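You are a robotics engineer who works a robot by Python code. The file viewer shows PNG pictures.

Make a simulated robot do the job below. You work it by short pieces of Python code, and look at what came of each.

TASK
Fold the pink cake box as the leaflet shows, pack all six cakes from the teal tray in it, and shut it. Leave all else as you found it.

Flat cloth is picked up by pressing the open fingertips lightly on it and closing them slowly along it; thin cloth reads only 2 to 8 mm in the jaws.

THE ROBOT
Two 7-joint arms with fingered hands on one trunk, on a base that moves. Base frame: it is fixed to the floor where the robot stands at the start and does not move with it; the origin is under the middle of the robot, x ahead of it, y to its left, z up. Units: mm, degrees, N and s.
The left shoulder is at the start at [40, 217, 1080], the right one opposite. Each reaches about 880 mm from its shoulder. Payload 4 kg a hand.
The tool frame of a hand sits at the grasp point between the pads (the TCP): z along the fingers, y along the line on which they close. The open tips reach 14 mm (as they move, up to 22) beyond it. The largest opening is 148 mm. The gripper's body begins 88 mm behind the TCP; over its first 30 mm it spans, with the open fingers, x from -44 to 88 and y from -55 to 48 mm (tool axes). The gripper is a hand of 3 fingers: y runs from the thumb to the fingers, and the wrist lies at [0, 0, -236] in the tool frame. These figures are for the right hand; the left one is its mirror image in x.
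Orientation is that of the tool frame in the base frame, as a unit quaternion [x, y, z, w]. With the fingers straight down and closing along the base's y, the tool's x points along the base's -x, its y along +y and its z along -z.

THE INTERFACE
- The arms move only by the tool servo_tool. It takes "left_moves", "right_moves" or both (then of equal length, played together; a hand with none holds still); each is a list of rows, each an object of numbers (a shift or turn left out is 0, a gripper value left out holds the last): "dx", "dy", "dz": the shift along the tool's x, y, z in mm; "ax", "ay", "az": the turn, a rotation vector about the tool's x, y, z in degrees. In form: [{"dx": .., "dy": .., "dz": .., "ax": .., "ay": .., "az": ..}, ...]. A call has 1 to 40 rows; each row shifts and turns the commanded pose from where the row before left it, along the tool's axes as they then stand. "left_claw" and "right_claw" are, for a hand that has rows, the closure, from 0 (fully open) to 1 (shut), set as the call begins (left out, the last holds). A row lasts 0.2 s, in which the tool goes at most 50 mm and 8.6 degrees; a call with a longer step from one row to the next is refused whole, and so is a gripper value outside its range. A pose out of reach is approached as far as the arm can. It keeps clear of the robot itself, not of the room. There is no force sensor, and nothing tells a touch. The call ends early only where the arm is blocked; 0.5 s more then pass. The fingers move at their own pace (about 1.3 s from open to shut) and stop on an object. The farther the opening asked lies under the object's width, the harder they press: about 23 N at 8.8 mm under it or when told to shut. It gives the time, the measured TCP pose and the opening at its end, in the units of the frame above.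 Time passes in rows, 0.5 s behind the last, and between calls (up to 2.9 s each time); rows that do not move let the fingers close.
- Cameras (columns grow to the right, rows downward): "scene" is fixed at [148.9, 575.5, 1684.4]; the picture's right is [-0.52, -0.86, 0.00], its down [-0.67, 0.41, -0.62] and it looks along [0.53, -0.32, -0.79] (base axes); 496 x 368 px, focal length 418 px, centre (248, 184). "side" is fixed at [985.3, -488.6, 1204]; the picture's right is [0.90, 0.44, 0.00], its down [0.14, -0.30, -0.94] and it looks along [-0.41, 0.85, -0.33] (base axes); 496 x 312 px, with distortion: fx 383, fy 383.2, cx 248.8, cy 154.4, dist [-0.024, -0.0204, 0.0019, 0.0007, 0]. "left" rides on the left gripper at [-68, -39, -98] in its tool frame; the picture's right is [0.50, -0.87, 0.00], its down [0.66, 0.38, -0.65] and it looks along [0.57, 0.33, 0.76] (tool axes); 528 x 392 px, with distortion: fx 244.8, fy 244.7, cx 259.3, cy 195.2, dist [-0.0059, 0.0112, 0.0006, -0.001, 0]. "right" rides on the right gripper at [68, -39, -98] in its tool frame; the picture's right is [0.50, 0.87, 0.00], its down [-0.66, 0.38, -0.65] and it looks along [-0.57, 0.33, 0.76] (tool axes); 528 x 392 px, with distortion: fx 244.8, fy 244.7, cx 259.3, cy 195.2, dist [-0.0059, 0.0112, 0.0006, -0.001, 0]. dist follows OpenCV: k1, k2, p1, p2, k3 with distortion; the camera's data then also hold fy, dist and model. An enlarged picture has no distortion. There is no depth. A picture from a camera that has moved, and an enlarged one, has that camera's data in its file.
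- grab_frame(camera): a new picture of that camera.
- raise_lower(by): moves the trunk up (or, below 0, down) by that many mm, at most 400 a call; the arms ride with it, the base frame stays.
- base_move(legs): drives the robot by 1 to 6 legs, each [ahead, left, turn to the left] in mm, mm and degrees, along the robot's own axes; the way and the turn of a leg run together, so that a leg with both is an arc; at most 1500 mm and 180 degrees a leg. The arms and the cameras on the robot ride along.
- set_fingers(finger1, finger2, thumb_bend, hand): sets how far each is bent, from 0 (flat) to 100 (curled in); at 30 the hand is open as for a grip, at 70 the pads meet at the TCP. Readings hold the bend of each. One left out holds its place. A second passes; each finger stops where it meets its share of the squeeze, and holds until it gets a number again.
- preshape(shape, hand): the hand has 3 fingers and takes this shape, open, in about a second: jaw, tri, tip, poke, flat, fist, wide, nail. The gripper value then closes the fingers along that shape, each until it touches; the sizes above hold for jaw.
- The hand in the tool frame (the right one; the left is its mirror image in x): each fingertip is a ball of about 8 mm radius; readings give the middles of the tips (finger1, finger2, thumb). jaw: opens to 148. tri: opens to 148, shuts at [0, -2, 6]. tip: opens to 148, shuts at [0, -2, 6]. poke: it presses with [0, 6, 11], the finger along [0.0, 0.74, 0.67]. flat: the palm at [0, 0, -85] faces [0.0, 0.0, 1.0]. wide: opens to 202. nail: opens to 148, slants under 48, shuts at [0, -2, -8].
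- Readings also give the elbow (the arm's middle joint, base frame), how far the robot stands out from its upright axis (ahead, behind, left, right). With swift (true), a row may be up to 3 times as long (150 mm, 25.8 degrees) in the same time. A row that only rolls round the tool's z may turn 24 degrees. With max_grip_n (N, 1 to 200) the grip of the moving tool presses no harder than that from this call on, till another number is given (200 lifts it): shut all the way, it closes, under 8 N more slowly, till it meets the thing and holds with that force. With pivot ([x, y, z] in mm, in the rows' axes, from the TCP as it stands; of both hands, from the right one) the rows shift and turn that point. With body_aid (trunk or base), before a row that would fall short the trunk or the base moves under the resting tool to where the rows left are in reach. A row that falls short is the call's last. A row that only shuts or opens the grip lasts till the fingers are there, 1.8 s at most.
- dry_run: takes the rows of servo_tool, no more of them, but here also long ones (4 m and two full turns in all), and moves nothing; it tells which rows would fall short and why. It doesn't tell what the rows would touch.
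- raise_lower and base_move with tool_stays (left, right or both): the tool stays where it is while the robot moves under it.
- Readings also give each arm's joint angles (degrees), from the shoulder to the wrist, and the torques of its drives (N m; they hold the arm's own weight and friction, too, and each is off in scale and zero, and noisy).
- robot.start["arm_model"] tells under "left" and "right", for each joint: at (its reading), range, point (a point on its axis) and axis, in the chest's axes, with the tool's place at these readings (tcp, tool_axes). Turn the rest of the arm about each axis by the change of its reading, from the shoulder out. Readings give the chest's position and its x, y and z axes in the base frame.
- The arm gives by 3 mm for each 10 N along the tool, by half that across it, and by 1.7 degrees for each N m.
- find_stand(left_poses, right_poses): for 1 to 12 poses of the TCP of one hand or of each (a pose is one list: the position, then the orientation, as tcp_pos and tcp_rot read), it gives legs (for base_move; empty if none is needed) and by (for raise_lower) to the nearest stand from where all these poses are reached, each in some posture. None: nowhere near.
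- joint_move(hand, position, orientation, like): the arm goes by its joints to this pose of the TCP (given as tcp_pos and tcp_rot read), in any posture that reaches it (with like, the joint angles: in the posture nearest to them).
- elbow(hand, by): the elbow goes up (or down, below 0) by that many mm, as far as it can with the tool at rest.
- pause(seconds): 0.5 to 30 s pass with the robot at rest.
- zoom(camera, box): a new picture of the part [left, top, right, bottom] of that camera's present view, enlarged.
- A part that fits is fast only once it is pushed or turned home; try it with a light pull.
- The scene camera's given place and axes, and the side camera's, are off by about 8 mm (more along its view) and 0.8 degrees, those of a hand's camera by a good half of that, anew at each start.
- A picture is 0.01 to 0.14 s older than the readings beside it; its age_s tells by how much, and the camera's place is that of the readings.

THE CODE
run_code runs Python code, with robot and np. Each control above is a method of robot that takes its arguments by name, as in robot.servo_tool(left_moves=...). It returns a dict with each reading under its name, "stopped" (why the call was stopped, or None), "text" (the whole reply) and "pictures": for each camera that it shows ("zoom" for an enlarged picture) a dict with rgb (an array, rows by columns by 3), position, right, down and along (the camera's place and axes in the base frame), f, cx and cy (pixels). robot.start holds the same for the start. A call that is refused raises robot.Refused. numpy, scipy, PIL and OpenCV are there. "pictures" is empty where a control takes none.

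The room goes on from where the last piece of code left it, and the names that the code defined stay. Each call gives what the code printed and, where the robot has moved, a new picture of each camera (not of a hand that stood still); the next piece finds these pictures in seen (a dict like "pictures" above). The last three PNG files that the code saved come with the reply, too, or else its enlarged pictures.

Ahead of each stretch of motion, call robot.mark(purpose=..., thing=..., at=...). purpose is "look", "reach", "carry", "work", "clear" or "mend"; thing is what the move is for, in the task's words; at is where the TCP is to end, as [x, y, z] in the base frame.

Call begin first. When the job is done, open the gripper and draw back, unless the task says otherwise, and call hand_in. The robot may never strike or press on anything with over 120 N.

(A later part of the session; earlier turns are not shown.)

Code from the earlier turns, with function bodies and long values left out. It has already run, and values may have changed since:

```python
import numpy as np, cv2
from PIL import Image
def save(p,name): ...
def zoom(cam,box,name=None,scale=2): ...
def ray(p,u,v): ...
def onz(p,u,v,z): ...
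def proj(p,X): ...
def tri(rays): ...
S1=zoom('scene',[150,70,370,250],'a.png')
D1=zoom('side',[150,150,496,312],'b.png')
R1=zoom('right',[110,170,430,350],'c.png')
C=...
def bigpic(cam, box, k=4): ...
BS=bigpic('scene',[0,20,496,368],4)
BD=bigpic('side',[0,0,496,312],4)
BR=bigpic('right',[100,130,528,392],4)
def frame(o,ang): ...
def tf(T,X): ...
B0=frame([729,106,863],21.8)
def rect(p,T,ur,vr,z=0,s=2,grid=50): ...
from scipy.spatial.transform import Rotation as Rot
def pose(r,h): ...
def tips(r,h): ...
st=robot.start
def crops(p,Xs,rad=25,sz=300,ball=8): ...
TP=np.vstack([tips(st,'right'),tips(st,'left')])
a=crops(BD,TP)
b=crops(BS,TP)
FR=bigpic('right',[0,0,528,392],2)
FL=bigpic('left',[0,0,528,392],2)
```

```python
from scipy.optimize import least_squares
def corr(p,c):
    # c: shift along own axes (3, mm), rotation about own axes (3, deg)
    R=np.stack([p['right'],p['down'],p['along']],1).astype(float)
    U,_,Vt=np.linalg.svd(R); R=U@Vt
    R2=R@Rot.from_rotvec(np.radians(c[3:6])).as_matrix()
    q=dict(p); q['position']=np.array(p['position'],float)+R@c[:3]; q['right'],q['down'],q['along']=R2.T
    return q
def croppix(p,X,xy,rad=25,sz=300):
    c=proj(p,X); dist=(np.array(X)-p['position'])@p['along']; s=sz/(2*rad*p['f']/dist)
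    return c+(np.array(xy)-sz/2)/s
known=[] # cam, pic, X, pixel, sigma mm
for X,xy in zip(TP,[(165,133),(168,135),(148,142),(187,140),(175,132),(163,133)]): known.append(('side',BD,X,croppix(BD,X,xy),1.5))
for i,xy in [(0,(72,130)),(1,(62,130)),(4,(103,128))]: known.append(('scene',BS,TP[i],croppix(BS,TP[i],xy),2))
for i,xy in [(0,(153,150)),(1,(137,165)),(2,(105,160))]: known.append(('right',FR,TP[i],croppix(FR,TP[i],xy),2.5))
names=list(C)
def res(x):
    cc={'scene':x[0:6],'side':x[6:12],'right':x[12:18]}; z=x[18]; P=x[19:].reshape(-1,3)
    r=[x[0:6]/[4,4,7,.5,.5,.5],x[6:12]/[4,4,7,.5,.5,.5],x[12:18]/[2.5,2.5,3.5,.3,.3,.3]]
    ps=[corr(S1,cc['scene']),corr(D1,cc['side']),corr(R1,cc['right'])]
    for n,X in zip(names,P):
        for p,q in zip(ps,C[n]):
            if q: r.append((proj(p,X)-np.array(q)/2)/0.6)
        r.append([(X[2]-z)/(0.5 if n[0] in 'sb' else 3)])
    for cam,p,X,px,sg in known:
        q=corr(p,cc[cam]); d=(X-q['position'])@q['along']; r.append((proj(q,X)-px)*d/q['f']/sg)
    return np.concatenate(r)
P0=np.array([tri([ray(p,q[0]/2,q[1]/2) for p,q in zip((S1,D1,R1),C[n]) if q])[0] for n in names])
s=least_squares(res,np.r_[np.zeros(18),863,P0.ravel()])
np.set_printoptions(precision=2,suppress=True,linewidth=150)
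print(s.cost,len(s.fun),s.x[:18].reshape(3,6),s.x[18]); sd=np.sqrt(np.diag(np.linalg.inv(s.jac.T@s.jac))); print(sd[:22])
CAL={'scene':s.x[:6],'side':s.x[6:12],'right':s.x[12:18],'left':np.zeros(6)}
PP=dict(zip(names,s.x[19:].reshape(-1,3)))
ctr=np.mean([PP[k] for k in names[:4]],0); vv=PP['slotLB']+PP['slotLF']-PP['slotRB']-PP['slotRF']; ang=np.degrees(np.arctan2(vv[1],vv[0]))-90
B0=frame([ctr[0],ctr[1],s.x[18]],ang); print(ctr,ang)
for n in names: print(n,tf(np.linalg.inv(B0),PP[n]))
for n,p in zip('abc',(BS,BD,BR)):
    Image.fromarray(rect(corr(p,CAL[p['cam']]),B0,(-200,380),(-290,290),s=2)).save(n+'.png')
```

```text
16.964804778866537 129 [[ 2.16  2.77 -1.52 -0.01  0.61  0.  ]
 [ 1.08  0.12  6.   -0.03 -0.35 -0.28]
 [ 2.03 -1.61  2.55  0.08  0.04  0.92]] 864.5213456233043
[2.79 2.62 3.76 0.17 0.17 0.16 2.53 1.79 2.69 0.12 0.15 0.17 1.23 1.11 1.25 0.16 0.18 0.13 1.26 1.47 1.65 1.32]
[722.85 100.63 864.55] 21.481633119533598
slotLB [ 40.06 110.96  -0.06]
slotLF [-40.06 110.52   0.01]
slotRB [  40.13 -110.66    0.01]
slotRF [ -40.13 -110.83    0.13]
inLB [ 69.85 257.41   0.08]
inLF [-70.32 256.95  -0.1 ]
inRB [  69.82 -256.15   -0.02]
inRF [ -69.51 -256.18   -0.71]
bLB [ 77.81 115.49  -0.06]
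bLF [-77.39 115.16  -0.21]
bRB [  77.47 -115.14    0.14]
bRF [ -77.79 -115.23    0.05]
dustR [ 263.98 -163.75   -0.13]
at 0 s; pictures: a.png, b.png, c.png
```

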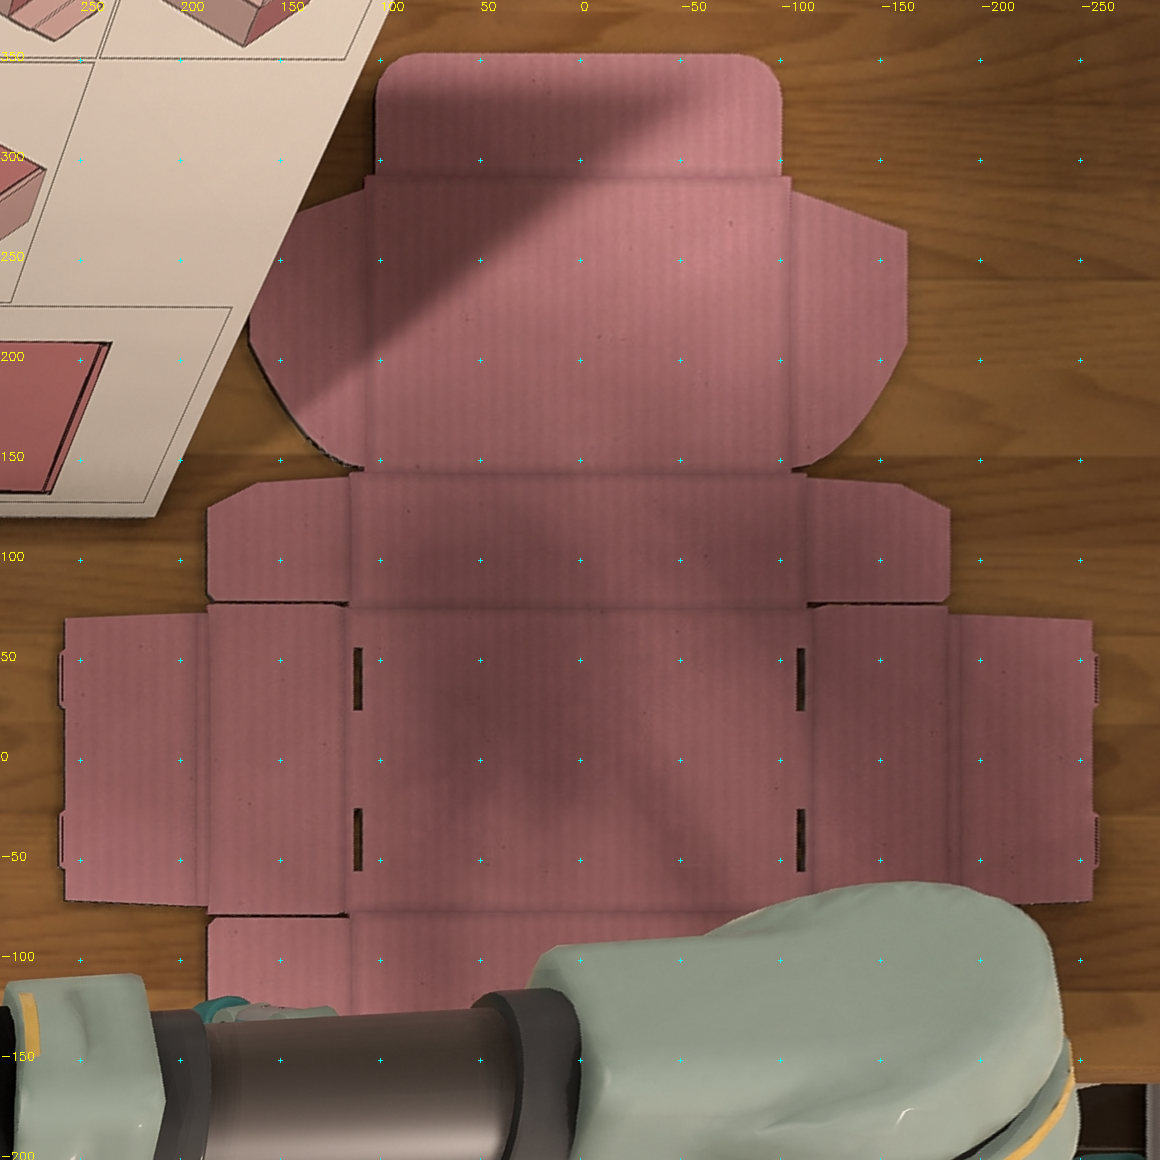

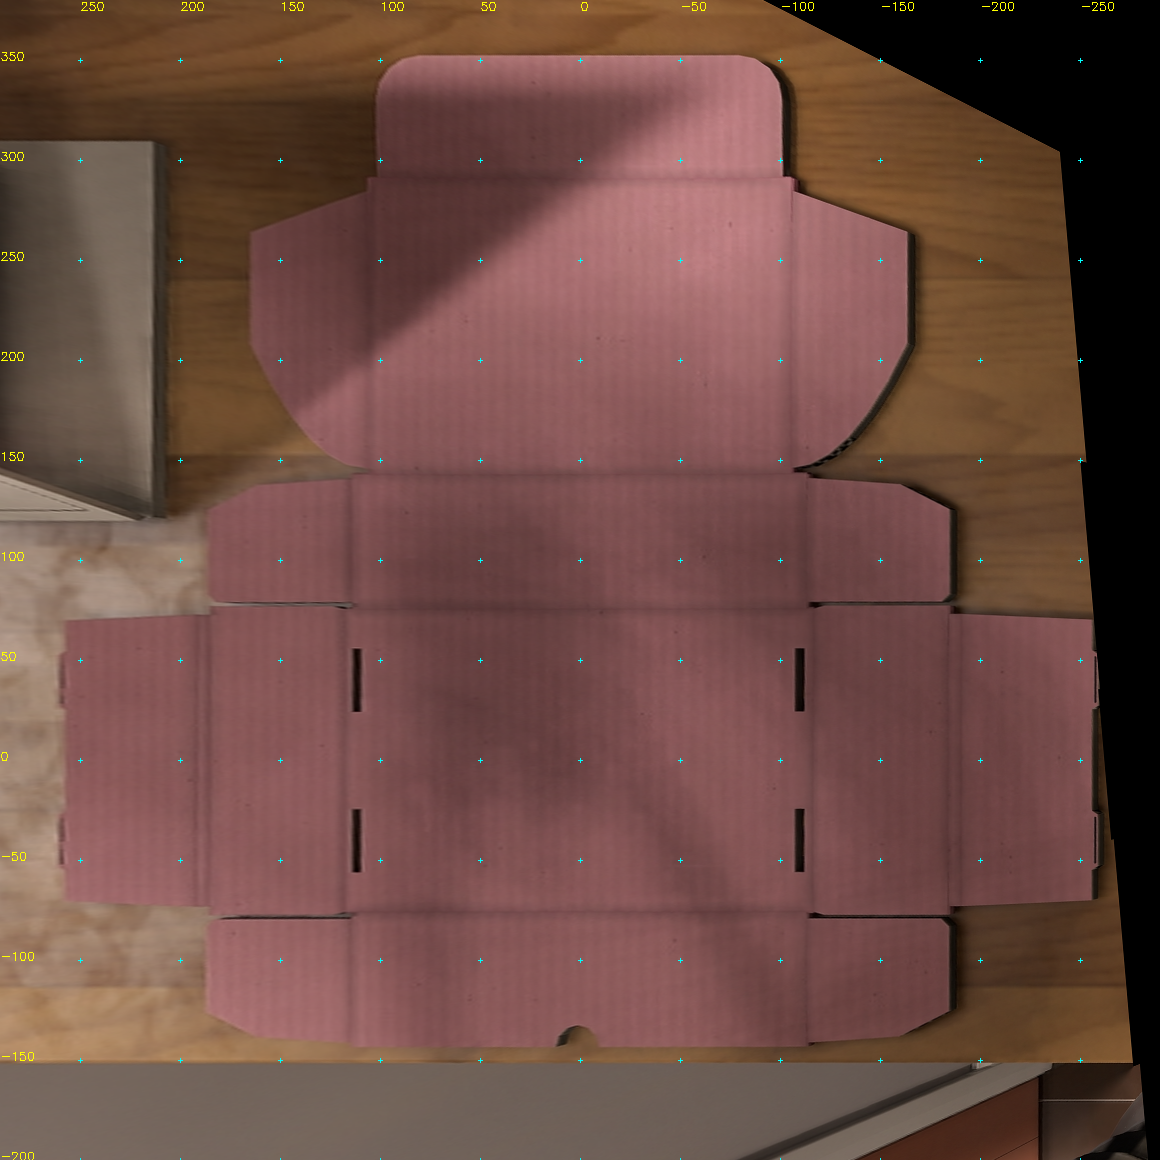

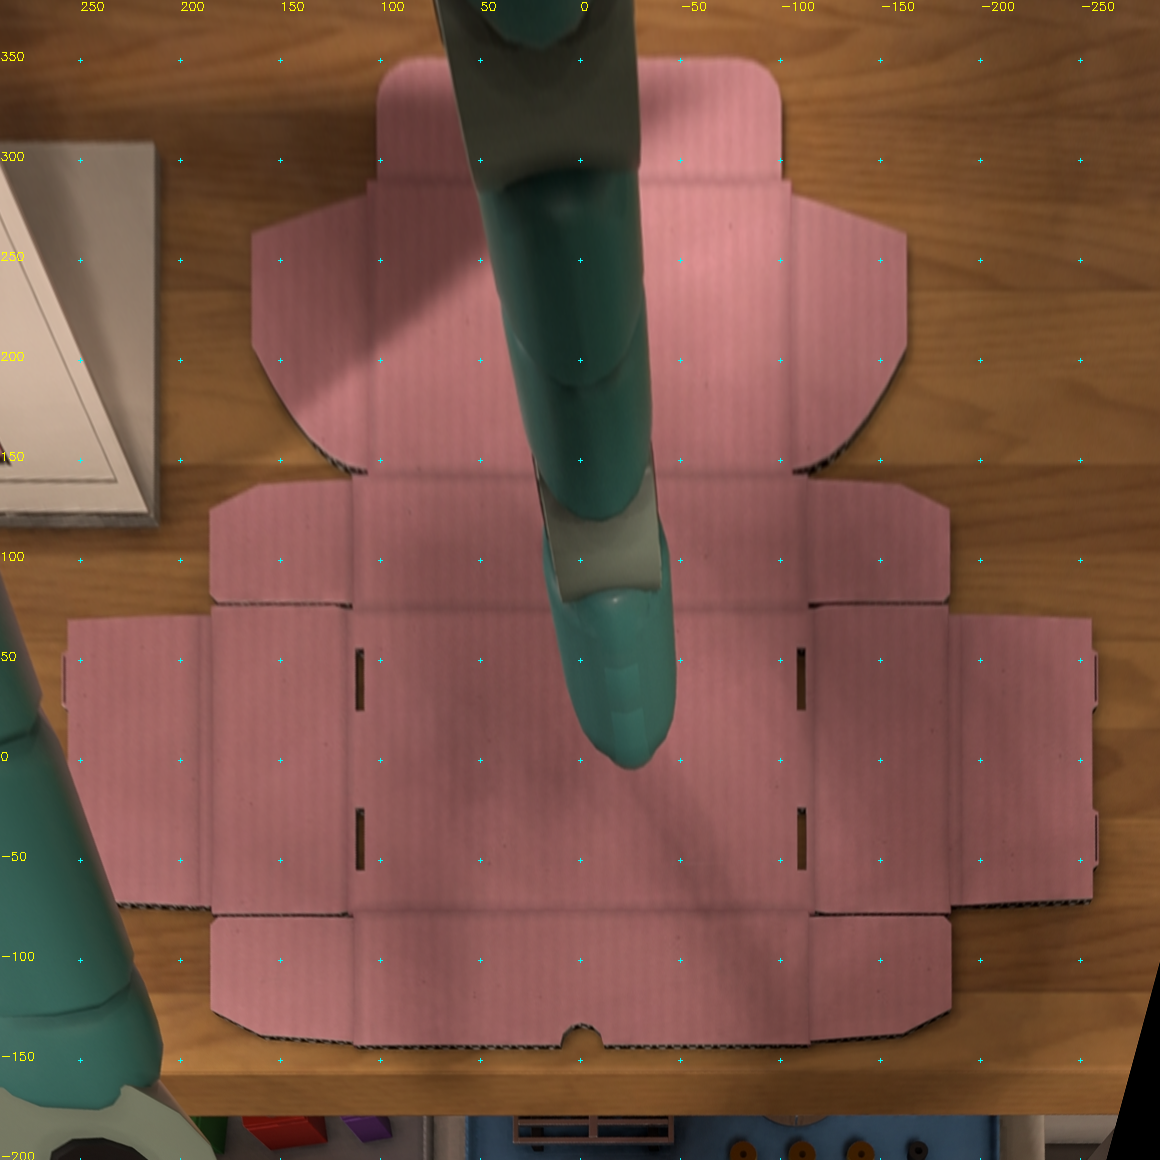

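```python
def cz(cam,box,name=None,scale=2):
    return corr(zoom(cam,box,name,scale),CAL[cam])
H=cz('side',[0,0,130,135])
TR=pose(st,'right'); TRi=np.linalg.inv(TR)
def inplane(p,px,T,azim):
    o,d=ray(p,*px); Ti=np.linalg.inv(T); o=tf(Ti,o); d=Ti[:3,:3]@d
    e=np.array([np.cos(np.radians(azim)),np.sin(np.radians(azim)),0]); n=np.array([-e[1],e[0],0])
    X=o-d*(o@n)/(d@n); return np.array([X@e,X[2]])
for px in [(372,320),(463,437),(510,525),(535,573),(540,599)]: print(inplane(H,np.array(px)/2,TR,150))
# body outline: rays' closest approach to tool axis
for px in [(100,270),(398,270),(128,150),(330,150),(122,100),(324,100),(112,40),(318,40)]:
    o,d=ray(H,*(np.array(px)/2)); o=tf(TRi,o); d=TRi[:3,:3]@d; t=-(o[:2]@d[:2])/(d[:2]@d[:2]); X=o+t*d; print(px,np.hypot(*X[:2]).round(1),X)
Bi=np.linalg.inv(B0)
Image.fromarray(FR['rgb']).save('a.png'); Image.fromarray(FL['rgb']).save('b.png')
Image.fromarray(rect(corr(FL,CAL['left']),np.eye(4),(-400,900),(-300,1000),z=0,s=0.7,grid=100)).save('c.png')
```

```text
[ 38.49 -85.87]
[ 63.83 -45.48]
[ 76.25 -13.79]
[82.99  4.  ]
[83.66 13.75]
(100, 270) 42.9 [  23.11  -36.11 -104.33]
(398, 270) 46.6 [ -30.12   35.55 -101.14]
(128, 150) 28.7 [  15.96  -23.81 -141.33]
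(330, 150) 30.7 [ -19.27   23.87 -140.95]
(122, 100) 27.8 [  15.49  -23.03 -156.53]
(324, 100) 31.1 [ -19.55   24.19 -156.85]
(112, 40) 27.5 [  15.33  -22.78 -174.42]
(318, 40) 32.0 [ -20.13   24.84 -175.57]
at 0 s; pictures: a.png, b.png, c.png
```

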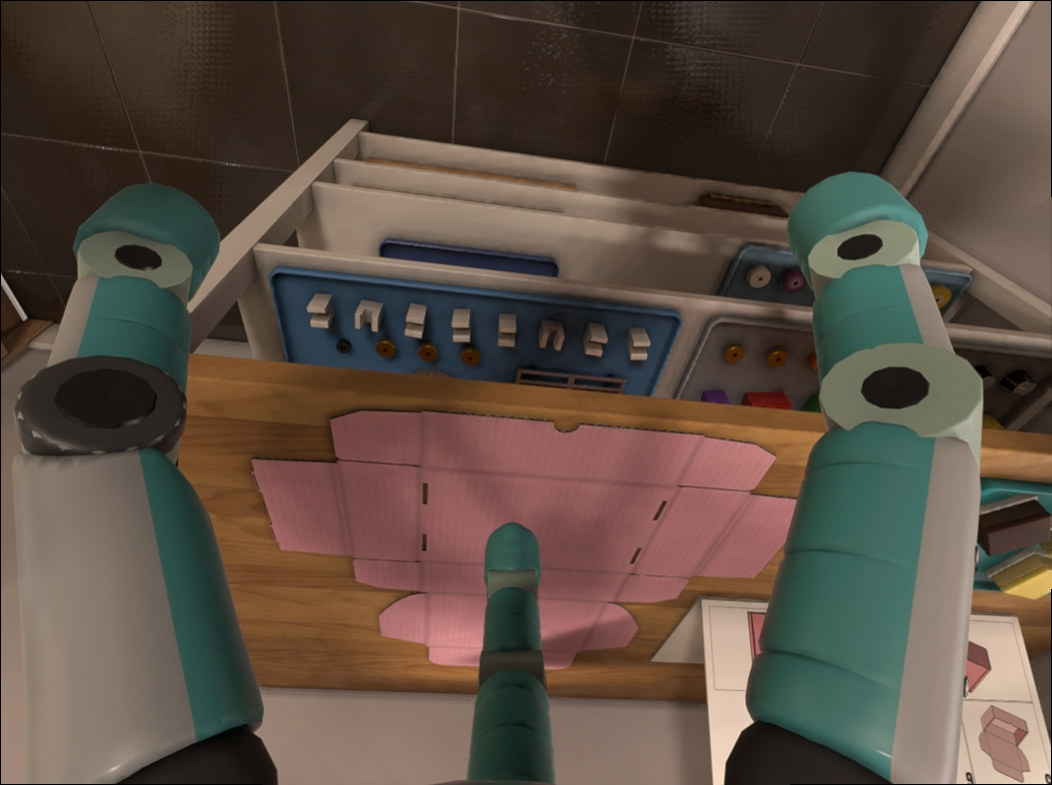

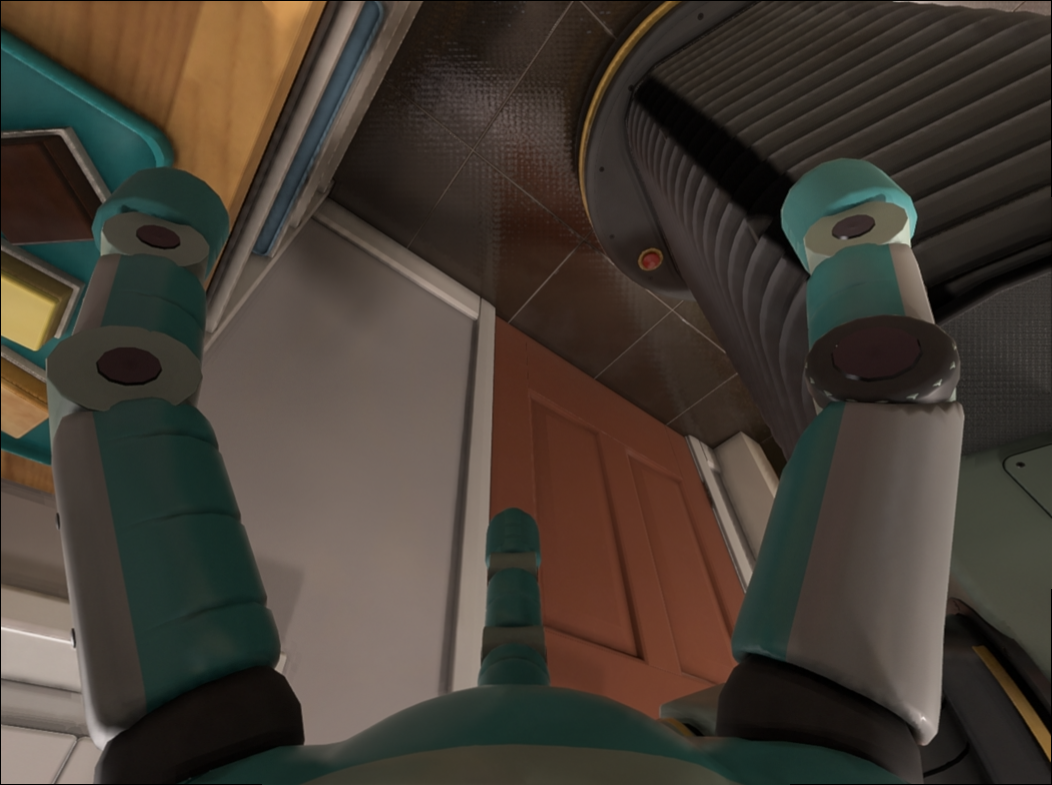

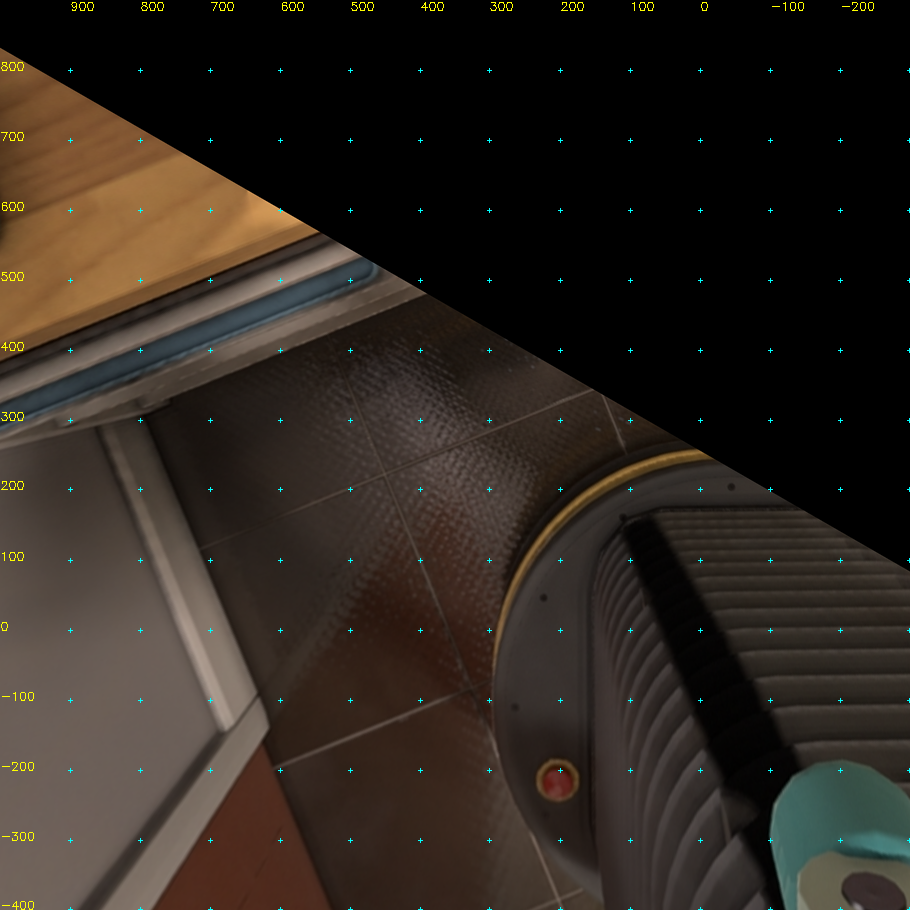

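```python
FRc=corr(FR,CAL['right'])
for px in [(350,120),(367,121)]: print('shelf foot',tf(Bi,onz(FRc,*px,0)))
for px in [(200,354),(980,430)]: print('edge low',[tf(Bi,onz(FRc,*px,z)) for z in (830,842)])
print('robot',tf(Bi,[2,0.9,0]))
AM=st['arm_model']
def fk(h,q):
    m=AM[h]; T=np.eye(4); pts=[]
    for i in range(7):
        p=np.array(m['point'][i]); a=np.array(m['axis'][i]); a/=np.linalg.norm(a)
        pts.append(tf(T,p))
        R=Rot.from_rotvec(a*np.radians(q[i]-m['at'][i])).as_matrix(); S=np.eye(4); S[:3,:3]=R; S[:3,3]=p-R@p; T=T@S
    E=np.eye(4); E[:3,:3]=np.array(m['tool_axes']).T; E[:3,3]=m['tcp']
    return T@E,np.array(pts)
def ik(h,Tc,q0,w=0.02):
    lo,hi=np.array(AM[h]['range']).T
    def r(q):
        T,_=fk(h,q); U,_,Vt=np.linalg.svd(T[:3,:3])
        return np.r_[T[:3,3]-Tc[:3,3],200*Rot.from_matrix((U@Vt)@Tc[:3,:3].T).as_rotvec(),w*(q-q0)]
    s=least_squares(r,np.clip(q0,lo+3,hi-3),bounds=(lo+2,hi-2),max_nfev=40)
    return s.x,np.linalg.norm(s.fun[:6])
def unit(v): v=np.array(v,float); return v/np.linalg.norm(v)
def ori(z,y):
    z=unit(z); y=np.array(y,float); y=unit(y-z*(y@z)); return np.stack([np.cross(y,z),y,z],1)
def mk(R,p,off=(0,0,0)):
    T=np.eye(4); T[:3,:3]=R; T[:3,3]=np.array(p,float)-R@np.array(off,float); return T
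def tilt(az,t,yaw):
    # hand leans so that the wrist lies toward azimuth az (0=+u,90=+v) by t deg; before leaning, tool y points to azimuth yaw
    R=ori([0,0,-1],[np.cos(np.radians(yaw)),np.sin(np.radians(yaw)),0])
    ax=np.array([-np.sin(np.radians(az)),np.cos(np.radians(az)),0])
    return Rot.from_rotvec(ax*np.radians(t)).as_matrix()@R
def chest(u,v,zc): return B0@frame([u,v,zc-B0[2,3]],0)
tests={'right':[('front',tilt(180,40,0),[-180,-40,0]),('front2',tilt(180,10,0),[-80,-40,60]),('lid',tilt(-110,45,70),[200,-170,0]),('lid2',tilt(-90,60,90),[20,-90,170]),('side',tilt(-90,30,90),[-30,-265,0]),('over',tilt(-90,0,90),[-30,-60,100]),('over2',tilt(90,25,90),[-30,-100,20])],
'left':[('hold',tilt(135,35,90),[-30,50,0]),('hold',tilt(135,35,-45),[-30,50,0]),('side',tilt(90,30,-90),[-30,265,0]),('over2',tilt(-90,25,-90),[-30,100,20]),('cake',tilt(0,0,0),[20,630,20]),('cake',tilt(0,0,90),[20,630,20]),('cake',tilt(0,0,0),[0,-70,20])]}
for zc in (1130,1230,1300):
  print(zc)
  Ci=np.linalg.inv(chest(-490,40,zc))
  for h in tests:
    for n,R,p in tests[h]:
        q0=np.array(AM[h]['at']); best=None
        for d7 in (0,-120,120):
            q,e=ik(h,Ci@B0@mk(R,p),q0+[0,0,0,0,0,0,d7])
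            if best is None or e<best[1]-0.5: best=(q,e)
        print(h,n,best[0].round(0),round(best[1],1))
```

```text
shelf foot [-130.08 -376.79 -864.52]
shelf foot [-132.79 -342.05 -864.52]
edge low [array([-149.27, -291.06,  -34.52]), array([-159.15, -282.97,  -22.52])]
edge low [array([-147.54,  386.53,  -34.52]), array([-157.48,  368.56,  -22.52])]
robot [-707.3   171.17 -864.52]
1130
right front [ 107.  -13. -127.  142. -152.  109.  -53.] 54.6
right front2 [ 107.   26. -105.  124. -119.   91. -109.] 0.0
right lid [ 72.  30. -61.  41. -98.  85.  86.] 0.0
right lid2 [ 67.  46. -48.  93. -86.  88. 106.] 0.0
right side [ 75.  66. -80.  97. -95.  86.  91.] 0.0
right over [  96.   28.  -86.  105. -122.  117.  128.] 0.0
right over2 [  97.   18. -106.  101. -132.  124.  128.] 0.0
left hold [  67.   31.  -78.  126. -158.   91.  -25.] 0.0
left hold [  90.   31. -106.  126. -150.   67. -134.] 0.0
left side [  69.   59.  -72.  104. -103.   86.  106.] 0.0
left over2 [  85.    7.  -90.   91. -162.  153.  109.] 0.0
left cake [  83.   61.  -79.   52. -132.  112.  135.] 0.0
left cake [  92.   61.  -97.   53. -119.  105. -131.] 0.0
left cake [  92.   -5.  -95.   72. -119.  103. -136.] 0.0
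1230
right front [ 101.  -21. -145.  141. -162.  100.  -35.] 38.1
right front2 [  99.   23. -117.  123. -129.   80.  -99.] 0.0
right lid [ 69.  18. -60.  12. -94.  84.  64.] 1.1
right lid2 [ 57.  47. -52.  92. -85.  80.  98.] 0.1
right side [ 62.  62. -80.  91. -95.  75.  88.] 0.0
right over [  85.   28.  -89.  106. -129.  109.  132.] 0.0
right over2 [  86.   16. -109.   96. -139.  117.  133.] 0.0
left hold [  74.   30. -105.  118. -162.   65.   -2.] 1.0
left hold [  76.   30. -108.  118. -162.   64. -134.] 1.0
left side [  56.   55.  -71.   98. -106.   76.  102.] 0.0
left over2 [  75.    7.  -94.   87. -162.  139.  117.] 0.0
left cake [  71.   57.  -77.   47. -125.   97.  139.] 0.0
left cake [  77.   58.  -91.   47. -114.   92. -128.] 0.0
left cake [  81.   -6.  -99.   68. -123.   95. -134.] 0.0
1300
right front [  89.  -15. -145.  129. -162.  100.  -47.] 58.6
right front2 [  94.   19. -125.  118. -135.   72.  -92.] 0.0
right lid [ 64.  17. -77.  11. -71.  72.  62.] 17.9
right lid2 [ 50.  44. -51.  87. -87.  79.  90.] 0.0
right side [ 53.  58. -77.  83. -95.  70.  83.] 0.0
right over [  78.   28.  -92.  103. -134.  103.  134.] 0.0
right over2 [  77.   15. -110.   90. -143.  112.  134.] 0.0
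left hold [  63.   30. -102.  108. -162.   59.   -9.] 9.3
left hold [  63.   29. -102.  108. -162.   58. -143.] 9.2
left side [  48.   51.  -70.   90. -108.   71.   97.] 0.0
left over2 [  68.    5.  -96.   80. -162.  129.  121.] 0.0
left cake [  64.   51.  -75.   36. -121.   88.  137.] 0.0
left cake [  68.   52.  -86.   36. -111.   84. -131.] 0.1
left cake [  74.   -8. -101.   60. -125.   89. -135.] 0.0
at 0 s; pictures: none, as the robot has not moved
```

```python
def leg_to(r,xy,hd):
    x,y,h=r['robot x, y, heading']; a=np.radians(h); d=np.array(xy)-[x,y]
    d=np.array([np.cos(a)*d[0]+np.sin(a)*d[1],-np.sin(a)*d[0]+np.cos(a)*d[1]]); th=np.radians(hd-h)
    V=np.eye(2) if abs(th)<1e-4 else np.array([[np.sin(th),-(1-np.cos(th))],[1-np.cos(th),np.sin(th)]])/th
    v=np.linalg.solve(V,d); return [float(v[0]),float(v[1]),float(hd-h)]
tgt=tf(B0,[-520,30,0])[:2]; L=leg_to(st,tgt,ang); print(tgt,L)
robot.mark(purpose='reach',thing='pink cake box',at=[float(x) for x in tf(B0,[-75,-55,250])])
r=robot.base_move(legs=[L]); print(r['text'])
r=robot.raise_lower(by=70); print(r['text'])
```

```text
[227.99 -61.88] [211.87500555994393, -103.86580617067737, 21.7816331195336]
t: 2.3
left_tcp_pos: [474.4, 313.3, 1049.6]
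left_tcp_rot: [-0.186, 0.983, -0.001, -0.002]
left_width: 147.7
left_shape: jaw
left_bend: [30.0, 30.0, 30.0]
left_fingertips: [[-71.1, 40.9, 5.1], [71.0, 40.9, 6.4], [0.0, -82.6, 6.0]]
left_joint angles: [117.0, 54.3, -82.5, 118.2, -112.9, 137.0, -72.2]
left_joint torques: [11.58, -3.76, 6.15, -2.26, 0.06, 0.2, 0.02]
left_elbow: [274.6, 487.2, 1187.7]
right_tcp_pos: [672.7, 17.0, 1044.9]
right_tcp_rot: [-0.185, 0.983, -0.001, -0.002]
right_width: 148.0
right_shape: jaw
right_bend: [30.0, 30.0, 30.0]
right_fingertips: [[71.5, 41.3, 6.6], [-70.8, 40.9, 6.5], [0.0, -82.2, 5.4]]
right_joint angles: [111.9, 24.9, -82.7, 99.1, -113.3, 128.5, 122.2]
right_joint torques: [17.73, 0.23, 6.41, -2.22, 0.35, 0.16, -0.08]
right_elbow: [684.6, -255.4, 1212.2]
trunk travel left (down, up): [-250.0, 256.0]
robot x, y, heading: [227.9, -67.1, 21.2]
stands out: [529.0, 276.0, 564.0, 407.0]
chest position: [230.8, -64.0, 1079.4]
chest axes: [[0.9308, 0.3655, -0.0051], [-0.3655, 0.9308, -0.0006], [0.0046, 0.0024, 1.0]]
t: 3.9
left_tcp_pos: [475.1, 315.1, 1118.7]
left_tcp_rot: [-0.186, 0.983, -0.001, -0.001]
left_width: 147.7
left_shape: jaw
left_bend: [30.0, 30.0, 30.0]
left_fingertips: [[-71.1, 40.9, 5.1], [71.0, 40.9, 6.4], [0.0, -82.6, 6.0]]
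left_joint angles: [117.0, 54.4, -82.4, 118.2, -113.0, 137.2, -72.4]
left_joint torques: [12.42, -4.93, 5.97, -2.99, 0.05, 0.13, -0.07]
left_elbow: [278.6, 487.9, 1259.7]
right_tcp_pos: [671.1, 17.6, 1114.3]
right_tcp_rot: [-0.185, 0.983, -0.001, -0.001]
right_width: 148.0
right_shape: jaw
right_bend: [30.0, 30.0, 30.0]
right_fingertips: [[71.5, 41.3, 6.6], [-70.8, 40.9, 6.5], [0.0, -82.2, 5.4]]
right_joint angles: [112.0, 24.9, -82.7, 99.1, -113.3, 128.6, 122.1]
right_joint torques: [17.99, 0.78, 6.45, -1.79, 0.36, 0.1, -0.15]
right_elbow: [682.8, -255.0, 1279.2]
trunk travel left (down, up): [-320.0, 186.0]
robot x, y, heading: [227.8, -67.1, 21.2]
stands out: [528.0, 276.0, 565.0, 406.0]
chest position: [228.7, -63.8, 1147.2]
chest axes: [[0.9308, 0.3655, -0.0044], [-0.3655, 0.9308, -0.0009], [0.0037, 0.0025, 1.0]]
at 4 s; pictures: scene, right, left, side
```

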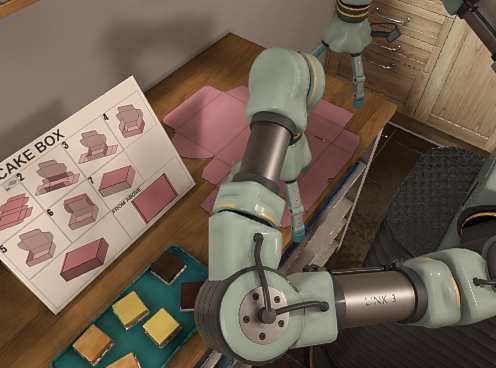

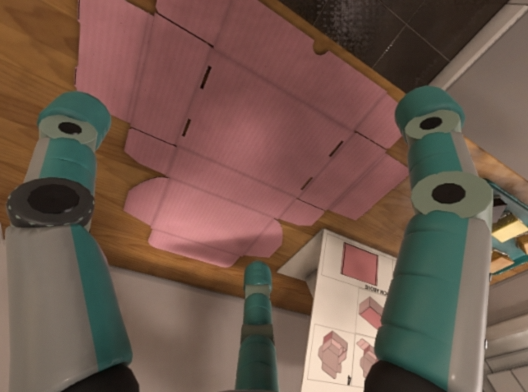

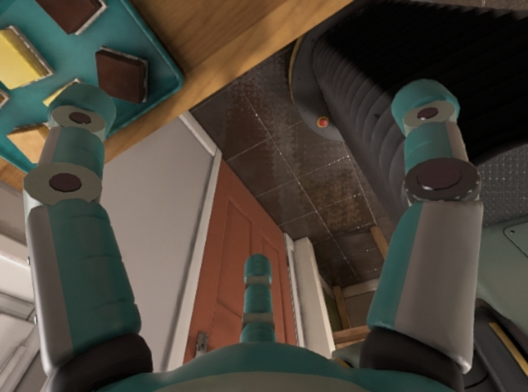

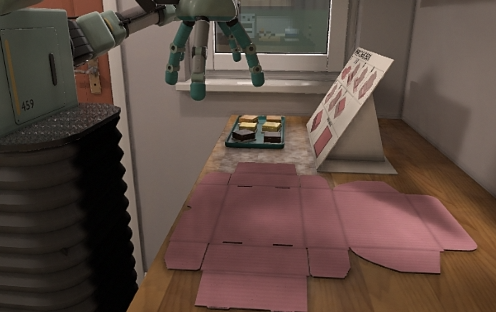

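```python
R2=bigpic('right',[0,0,528,392],2); R2state=r
im=rect(corr(R2,CAL['right']),B0,(-200,380),(-290,290),s=1.6)
Image.fromarray(im).save('a.png')
robot.mark(purpose='reach',thing='pink cake box',at=[float(x) for x in tf(B0,[200,-175,10])])
r=robot.preshape(shape='nail',hand='right'); print(r['text'])
D=cz('side',[140,0,300,110],'b.png')
```

```text
t: 4.8
left_tcp_pos: [475.0, 314.9, 1119.2]
left_tcp_rot: [-0.186, 0.983, -0.001, -0.001]
left_width: 147.7
left_shape: jaw
left_bend: [30.0, 30.0, 30.0]
left_fingertips: [[-71.1, 40.9, 5.1], [71.0, 40.9, 6.4], [0.0, -82.6, 6.0]]
left_joint angles: [117.1, 54.4, -82.4, 118.2, -113.0, 137.2, -72.4]
left_joint torques: [11.29, -4.17, 5.78, -2.47, -0.06, 0.03, -0.04]
left_elbow: [278.6, 487.9, 1259.7]
right_tcp_pos: [670.8, 17.2, 1114.8]
right_tcp_rot: [-0.185, 0.983, -0.001, -0.001]
right_width: 148.0
right_shape: nail
right_bend: [30.0, 30.0, 30.0]
right_fingertips: [[71.5, 41.3, 6.6], [-70.8, 40.9, 6.5], [0.0, -82.2, 5.4]]
right_joint angles: [112.1, 24.9, -82.6, 99.1, -113.2, 128.6, 122.1]
right_joint torques: [17.59, -0.05, 6.31, -2.21, 0.3, 0.11, -0.15]
right_elbow: [684.0, -254.6, 1282.8]
trunk travel left (down, up): [-320.0, 186.0]
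robot x, y, heading: [227.8, -67.1, 21.2]
stands out: [528.0, 276.0, 565.0, 407.0]
chest position: [228.5, -63.9, 1147.1]
chest axes: [[0.9308, 0.3655, -0.0042], [-0.3655, 0.9308, -0.0009], [0.0036, 0.0023, 1.0]]
at 5 s; pictures: scene, side, a.png, b.png
```

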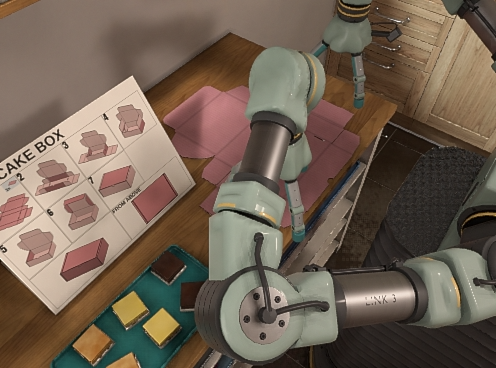

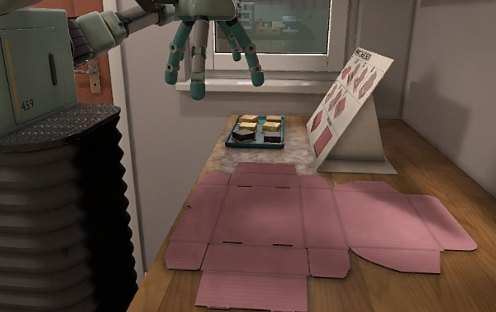

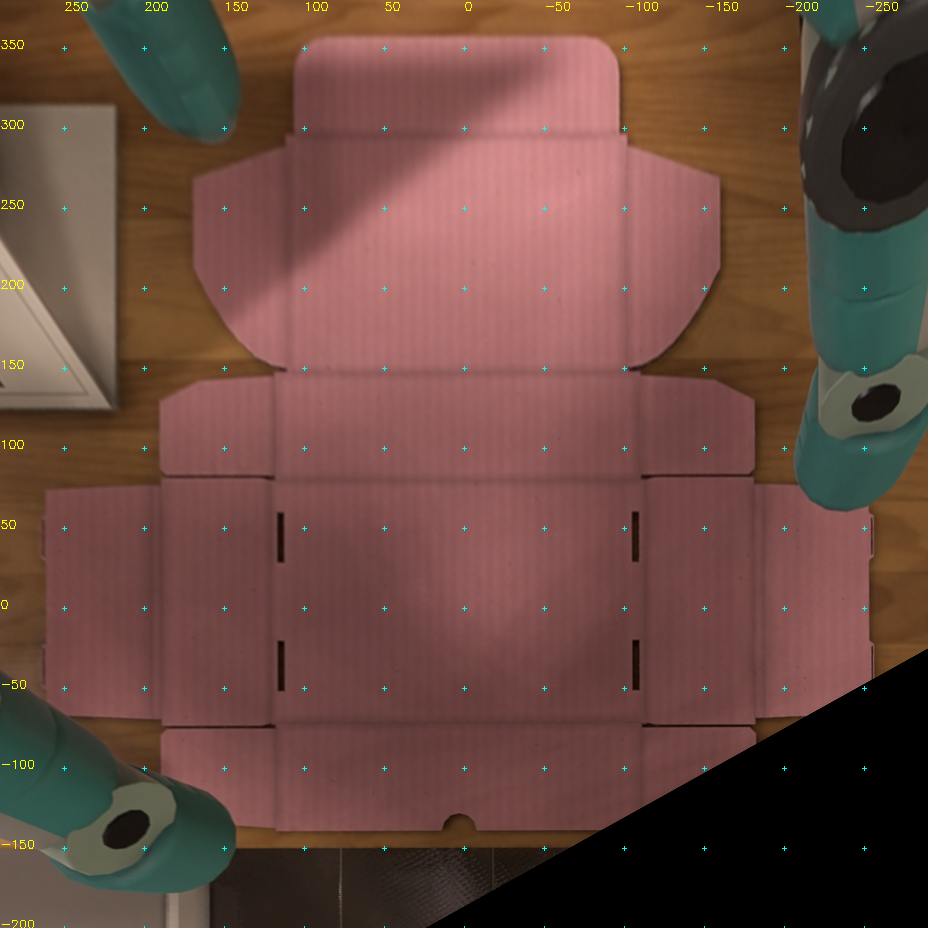

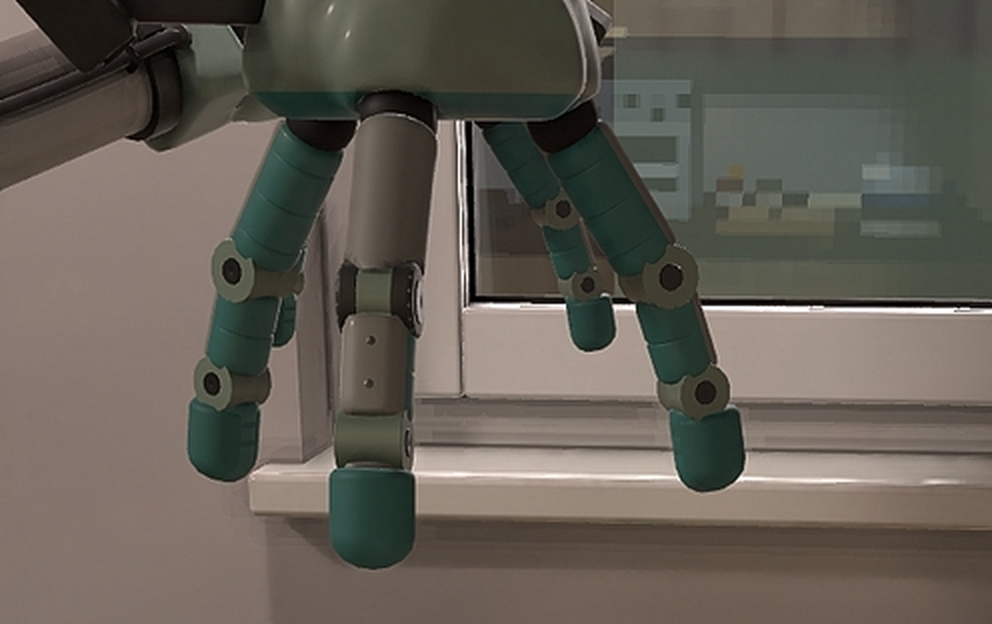

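```python
TH=3.0
def mir(P,su=1,sv=1): return [(su*a,sv*b) for a,b in P]
ear=[(79,114),(141,114),(138,161),(126,185),(82,185),(79,182)]
dust=[(146,106),(284,106),(264,164),(209,164),(185,151),(168,139),(156,128),(149,117)]
tuck=[(291,-101.5),(333,-101.5),(347,-95.5),(353,-81.5),(353,81.5),(347,95.5),(333,101.5),(291,101.5)]
# name: parent, hinge point, outward direction, polygon (flat coordinates)
PAN={'base':(None,None,None,[(-76,-116.5),(76,-116.5),(76,116.5),(-76,116.5)]),
'front':('base',(-76,0),(-1,0),[(-76,-114),(-143,-114),(-143,114),(-76,114)]),
'back':('base',(76,0),(1,0),[(76,-114),(143.5,-114),(143.5,114),(76,114)]),
'lid':('back',(143.5,0),(1,0),[(143.5,-106),(291,-106),(291,106),(143.5,106)]),
'tuck':('lid',(291,0),(1,0),tuck)}
for s_,n in ((1,'L'),(-1,'R')):
    PAN['eF'+n]=('front',(0,114*s_),(0,s_),mir(ear,-1,s_)); PAN['eB'+n]=('back',(0,114*s_),(0,s_),mir(ear,1,s_))
    PAN['d'+n]=('lid',(0,106*s_),(0,s_),mir(dust,1,s_))
    PAN['o'+n]=('base',(0,116.5*s_),(0,s_),mir([(-77,116.5),(77,116.5),(77,184.5),(-77,184.5)],1,s_))
    PAN['s'+n]=('o'+n,(0,184.5*s_),(0,s_),mir([(-72.5,184.5),(72.5,184.5),(72.5,191),(-72.5,191)],1,s_))
    PAN['i'+n]=('s'+n,(0,191*s_),(0,s_),mir([(-72.5,191),(72.5,191),(70,256.5),(54,256.5),(53,259.5),(27,259.5),(26,256.5),(-26,256.5),(-27,259.5),(-53,259.5),(-54,256.5),(-70,256.5)],1,s_))
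def panT(A):
    out={}
    for n,(par,hp,d,_) in PAN.items():
        if par is None: out[n]=np.eye(4); continue
        ax=np.cross([d[0],d[1],0],[0,0,1]); R=Rot.from_rotvec(ax*np.radians(A.get(n,0))).as_matrix(); p=np.array([hp[0],hp[1],-TH/2])
        S=np.eye(4); S[:3,:3]=R; S[:3,3]=p-R@p; out[n]=out[par]@S
    return out
from matplotlib.path import Path as MPath
CLOUD={}
for n,(_,_,_,P) in PAN.items():
    P=np.array(P,float); g=np.stack(np.meshgrid(np.arange(P[:,0].min(),P[:,0].max(),4),np.arange(P[:,1].min(),P[:,1].max(),4)),-1).reshape(-1,2)
    g=g[MPath(P).contains_points(g)]
    e=np.vstack([np.linspace(a,b,max(2,int(np.linalg.norm(b-a)/2.5))) for a,b in zip(P,np.roll(P,-1,0))])
    g=np.vstack([g,e]); CLOUD[n]=np.c_[g,np.full(len(g),-TH/2)]
def draw(p,B,A,scale=2,col=(0,255,255),zs=(0,),only=None,im=None):
    if im is None: im=cv2.resize(p['rgb'].astype(np.uint8),None,fx=scale,fy=scale,interpolation=cv2.INTER_CUBIC)
    Ts=panT(A)
    for n,(_,_,_,P) in PAN.items():
        if only and n not in only: continue
        for z in zs:
            X=tf(B@Ts[n],np.c_[np.array(P,float),np.full(len(P),z)])
            dep=(X-p['position'])@p['along']; uv=proj(p,X)*scale-0.5
            for i in range(len(P)):
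                j=(i+1)%len(P)
                if dep[i]>15 and dep[j]>15: cv2.line(im,tuple((uv[i]*8).round().astype(int).tolist()),tuple((uv[j]*8).round().astype(int).tolist()),col,1,cv2.LINE_AA,3)
    return im
def finger_joints(r_,z_,k=0.7):
    def f(x):
        a=np.cumsum([x[0],-x[1],-k*x[1]]); J=np.vstack([[38,-86],[38,-86]+np.cumsum(np.c_[np.sin(a),np.cos(a)]*np.array([[48],[34],[20]]),0)]); return J
    s=least_squares(lambda x:f(x)[-1]-[r_,z_],[0.3,0.5],bounds=([-2,0],[2,2.5])); return f(s.x)
def handcaps(h,tp,k=0.7):
    sx=1 if h=='right' else -1; caps=[]
    for i,(az,t) in enumerate(zip((30,150,-90),tp)):
        e=np.array([sx*np.cos(np.radians(az)),np.sin(np.radians(az))]); J=finger_joints(np.dot(t[:2],e),t[2],k); J=np.c_[J[:,:1]*e,J[:,1]]
        caps+=[('f%dp'%i,J[0],J[1],11),('f%dm'%i,J[1],J[2],10),('f%dt'%i,J[2],J[3],8)]
        caps.append(('palm',np.r_[e*30,-104],np.r_[e*8,-125],20))
    caps+=[('neck',np.array([0,0,-116]),np.array([0,0,-200]),31),('wrist',np.array([0,0,-215]),np.array([0,0,-260]),50),('cam',np.array([sx*68,-39,-100]),np.array([sx*72,-41,-108]),19)]
    return caps
def jawtips(h,w):
    sx=1 if h=='right' else -1; r_=w/2+8
    return np.array([[sx*r_*.866,r_/2,6],[-sx*r_*.866,r_/2,6],[0,-r_,6]])
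def segd(P,a,b):
    d=b-a; t=np.clip((P-a)@d/max(d@d,1e-9),0,1); return np.linalg.norm(P-a-t[:,None]*d,axis=1)
def clear(T,caps,A,lim=6):
    # T: tool pose in the box frame
    Ts=panT(A); out=[]; Ti=np.linalg.inv(T)
    for n in PAN:
        P=tf(Ti@Ts[n],CLOUD[n])
        for c,a,b,rad in caps:
            d=segd(P,a,b).min()-rad-TH/2
            if d<lim: out.append((round(float(d),1),c,n))
    for c,a,b,rad in caps:
        d=min(tf(T,a)[2],tf(T,b)[2])-rad+TH
        if d<lim: out.append((round(float(d),1),c,'table'))
    return sorted(out)
def handhand(Tl,cl,Tr,cr):
    best=(1e9,)
    for c,a,b,ra in cl:
        P=tf(Tl,np.linspace(a,b,8))
        for c2,a2,b2,rb in cr:
            d=segd(P,tf(Tr,a2),tf(Tr,b2)).min()-ra-rb
            if d<best[0]: best=(round(float(d),1),c,c2)
    return best
from scipy.spatial.transform import Slerp
from scipy.interpolate import PchipInterpolator
def resample(Ts,v=40,w=7.5,n=None,off=(0,0,0),smooth=True):
    Ts=[np.array(T) for T in Ts]; off=np.array(off,float)
    P=np.array([tf(T,off) for T in Ts]); Rs=Rot.from_matrix(np.array([T[:3,:3] for T in Ts]))
    vs=np.broadcast_to(v,len(Ts)-1)
    dt=[max(np.linalg.norm(P[i+1]-P[i])/vs[i],np.linalg.norm(Ts[i+1][:3,3]-Ts[i][:3,3])/44,np.degrees((Rs[i].inv()*Rs[i+1]).magnitude())/w,1e-3) for i in range(len(Ts)-1)]
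    t=np.r_[0,np.cumsum(dt)]; N=n or max(1,int(np.ceil(t[-1]-1e-6)))
    while True:
        tt=np.linspace(0,t[-1],N+1)
        pp=PchipInterpolator(t,P)(tt) if smooth and len(Ts)>2 else np.stack([np.interp(tt,t,P[:,i]) for i in range(3)],1)
        rr=Slerp(t,Rs)(np.clip(tt,0,t[-1])).as_matrix(); out=[mk(R,p,off) for R,p in zip(rr,pp)]
        if max(np.linalg.norm(b[:3,3]-a[:3,3]) for a,b in zip(out,out[1:]))<49: return out
        N+=1
def rows(Ts):
    out=[]
    for a,b in zip(Ts,Ts[1:]):
        D=np.linalg.inv(a)@b; rv=np.degrees(Rot.from_matrix(D[:3,:3]).as_rotvec())
        out.append(dict(zip(('dx','dy','dz','ax','ay','az'),[round(float(x),3) for x in np.r_[D[:3,3],rv]])))
    return out
AIM={h:pose(r,h) for h in ('left','right')}; last=r
def aim(h): return np.linalg.inv(B)@AIM[h]
def now(h): return np.linalg.inv(B)@pose(last,h)
def sync(*hs):
    for h in hs: AIM[h]=pose(last,h)
def report(hs=('left','right')):
    for h in hs:
        D=np.linalg.inv(B)@pose(last,h); E=aim(h)
        print(h,'tcp',D[:3,3].round(1),'off aim',(D[:3,3]-E[:3,3]).round(1),np.degrees(Rot.from_matrix(D[:3,:3]@E[:3,:3].T).as_rotvec()).round(1),'w',last[h+'_width'],'bend',last[h+'_bend'])
        print('   tips',tf(D,last[h+'_fingertips']).round(1).tolist(),'q',last[h+'_joint angles'],'\n   tq',last[h+'_joint torques'],'tool tips',last[h+'_fingertips'])
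def build(left=None,right=None):
    paths={h:p for h,p in (('left',left),('right',right)) if p is not None}
    N=max(len(p) for p in paths.values()); paths={h:list(p)+[p[-1]]*(N-len(p)) for h,p in paths.items()}
    return paths,N
def dry(left=None,right=None):
    paths,N=build(left,right); d=robot.dry_run(**{h+'_moves':rows(p)[:40] for h,p in paths.items()}); print(N-1,'rows:',d['text'][:700])
def go(left=None,right=None,quiet=False,**kw):
    global last
    paths,N=build(left,right)
    for i in range(0,N-1,40):
        last=robot.servo_tool(**{h+'_moves':rows(p[i:i+41]) for h,p in paths.items()},**(kw if i==0 else {}))
        if last['stopped']: print('STOPPED',last['stopped']); sync(*paths); break
        for h,p in paths.items(): AIM[h]=B@p[min(i+40,N-1)]
    if not quiet: print('t',last['t']); report(list(paths))
    return last
def mark(purpose,thing,T): robot.mark(purpose=purpose,thing=thing,at=[round(float(x),1) for x in (B@T)[:3,3]])
B=B0@frame([2,2,0],0)
tl=jawtips('left',100); cl=handcaps('left',tl); midL=tl[:2].mean(0)
HL=mk(tilt(180,33,180),[-52,10,8],midL)
for a in (0,90,110,120,130): print(a,clear(HL,cl,{'back':a},15))
print(now('left'),now('right'))
pl=resample([aim('left'),mk(tilt(180,30,175),[-52,20,90],midL),mk(tilt(180,33,180),[-52,10,25],midL)],off=midL)
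tr=jawtips('right',44)
pr=resample([aim('right'),mk(tilt(-125,20,55),[145,-172,40],tr[2])],off=tr[2],n=len(pl)-1)
dry(pl,pr)
cr=handcaps('right',jawtips('right',100))
print([handhand(a,cl,b,cr) for a,b in zip(pl,pr)])
```

```text
Traceback (most recent call last):
  File "code13", line 26, in <module>
    from matplotlib.path import Path as MPath
ModuleNotFoundError: No module named 'matplotlib'
at 5 s; pictures: none, as the robot has not moved
```

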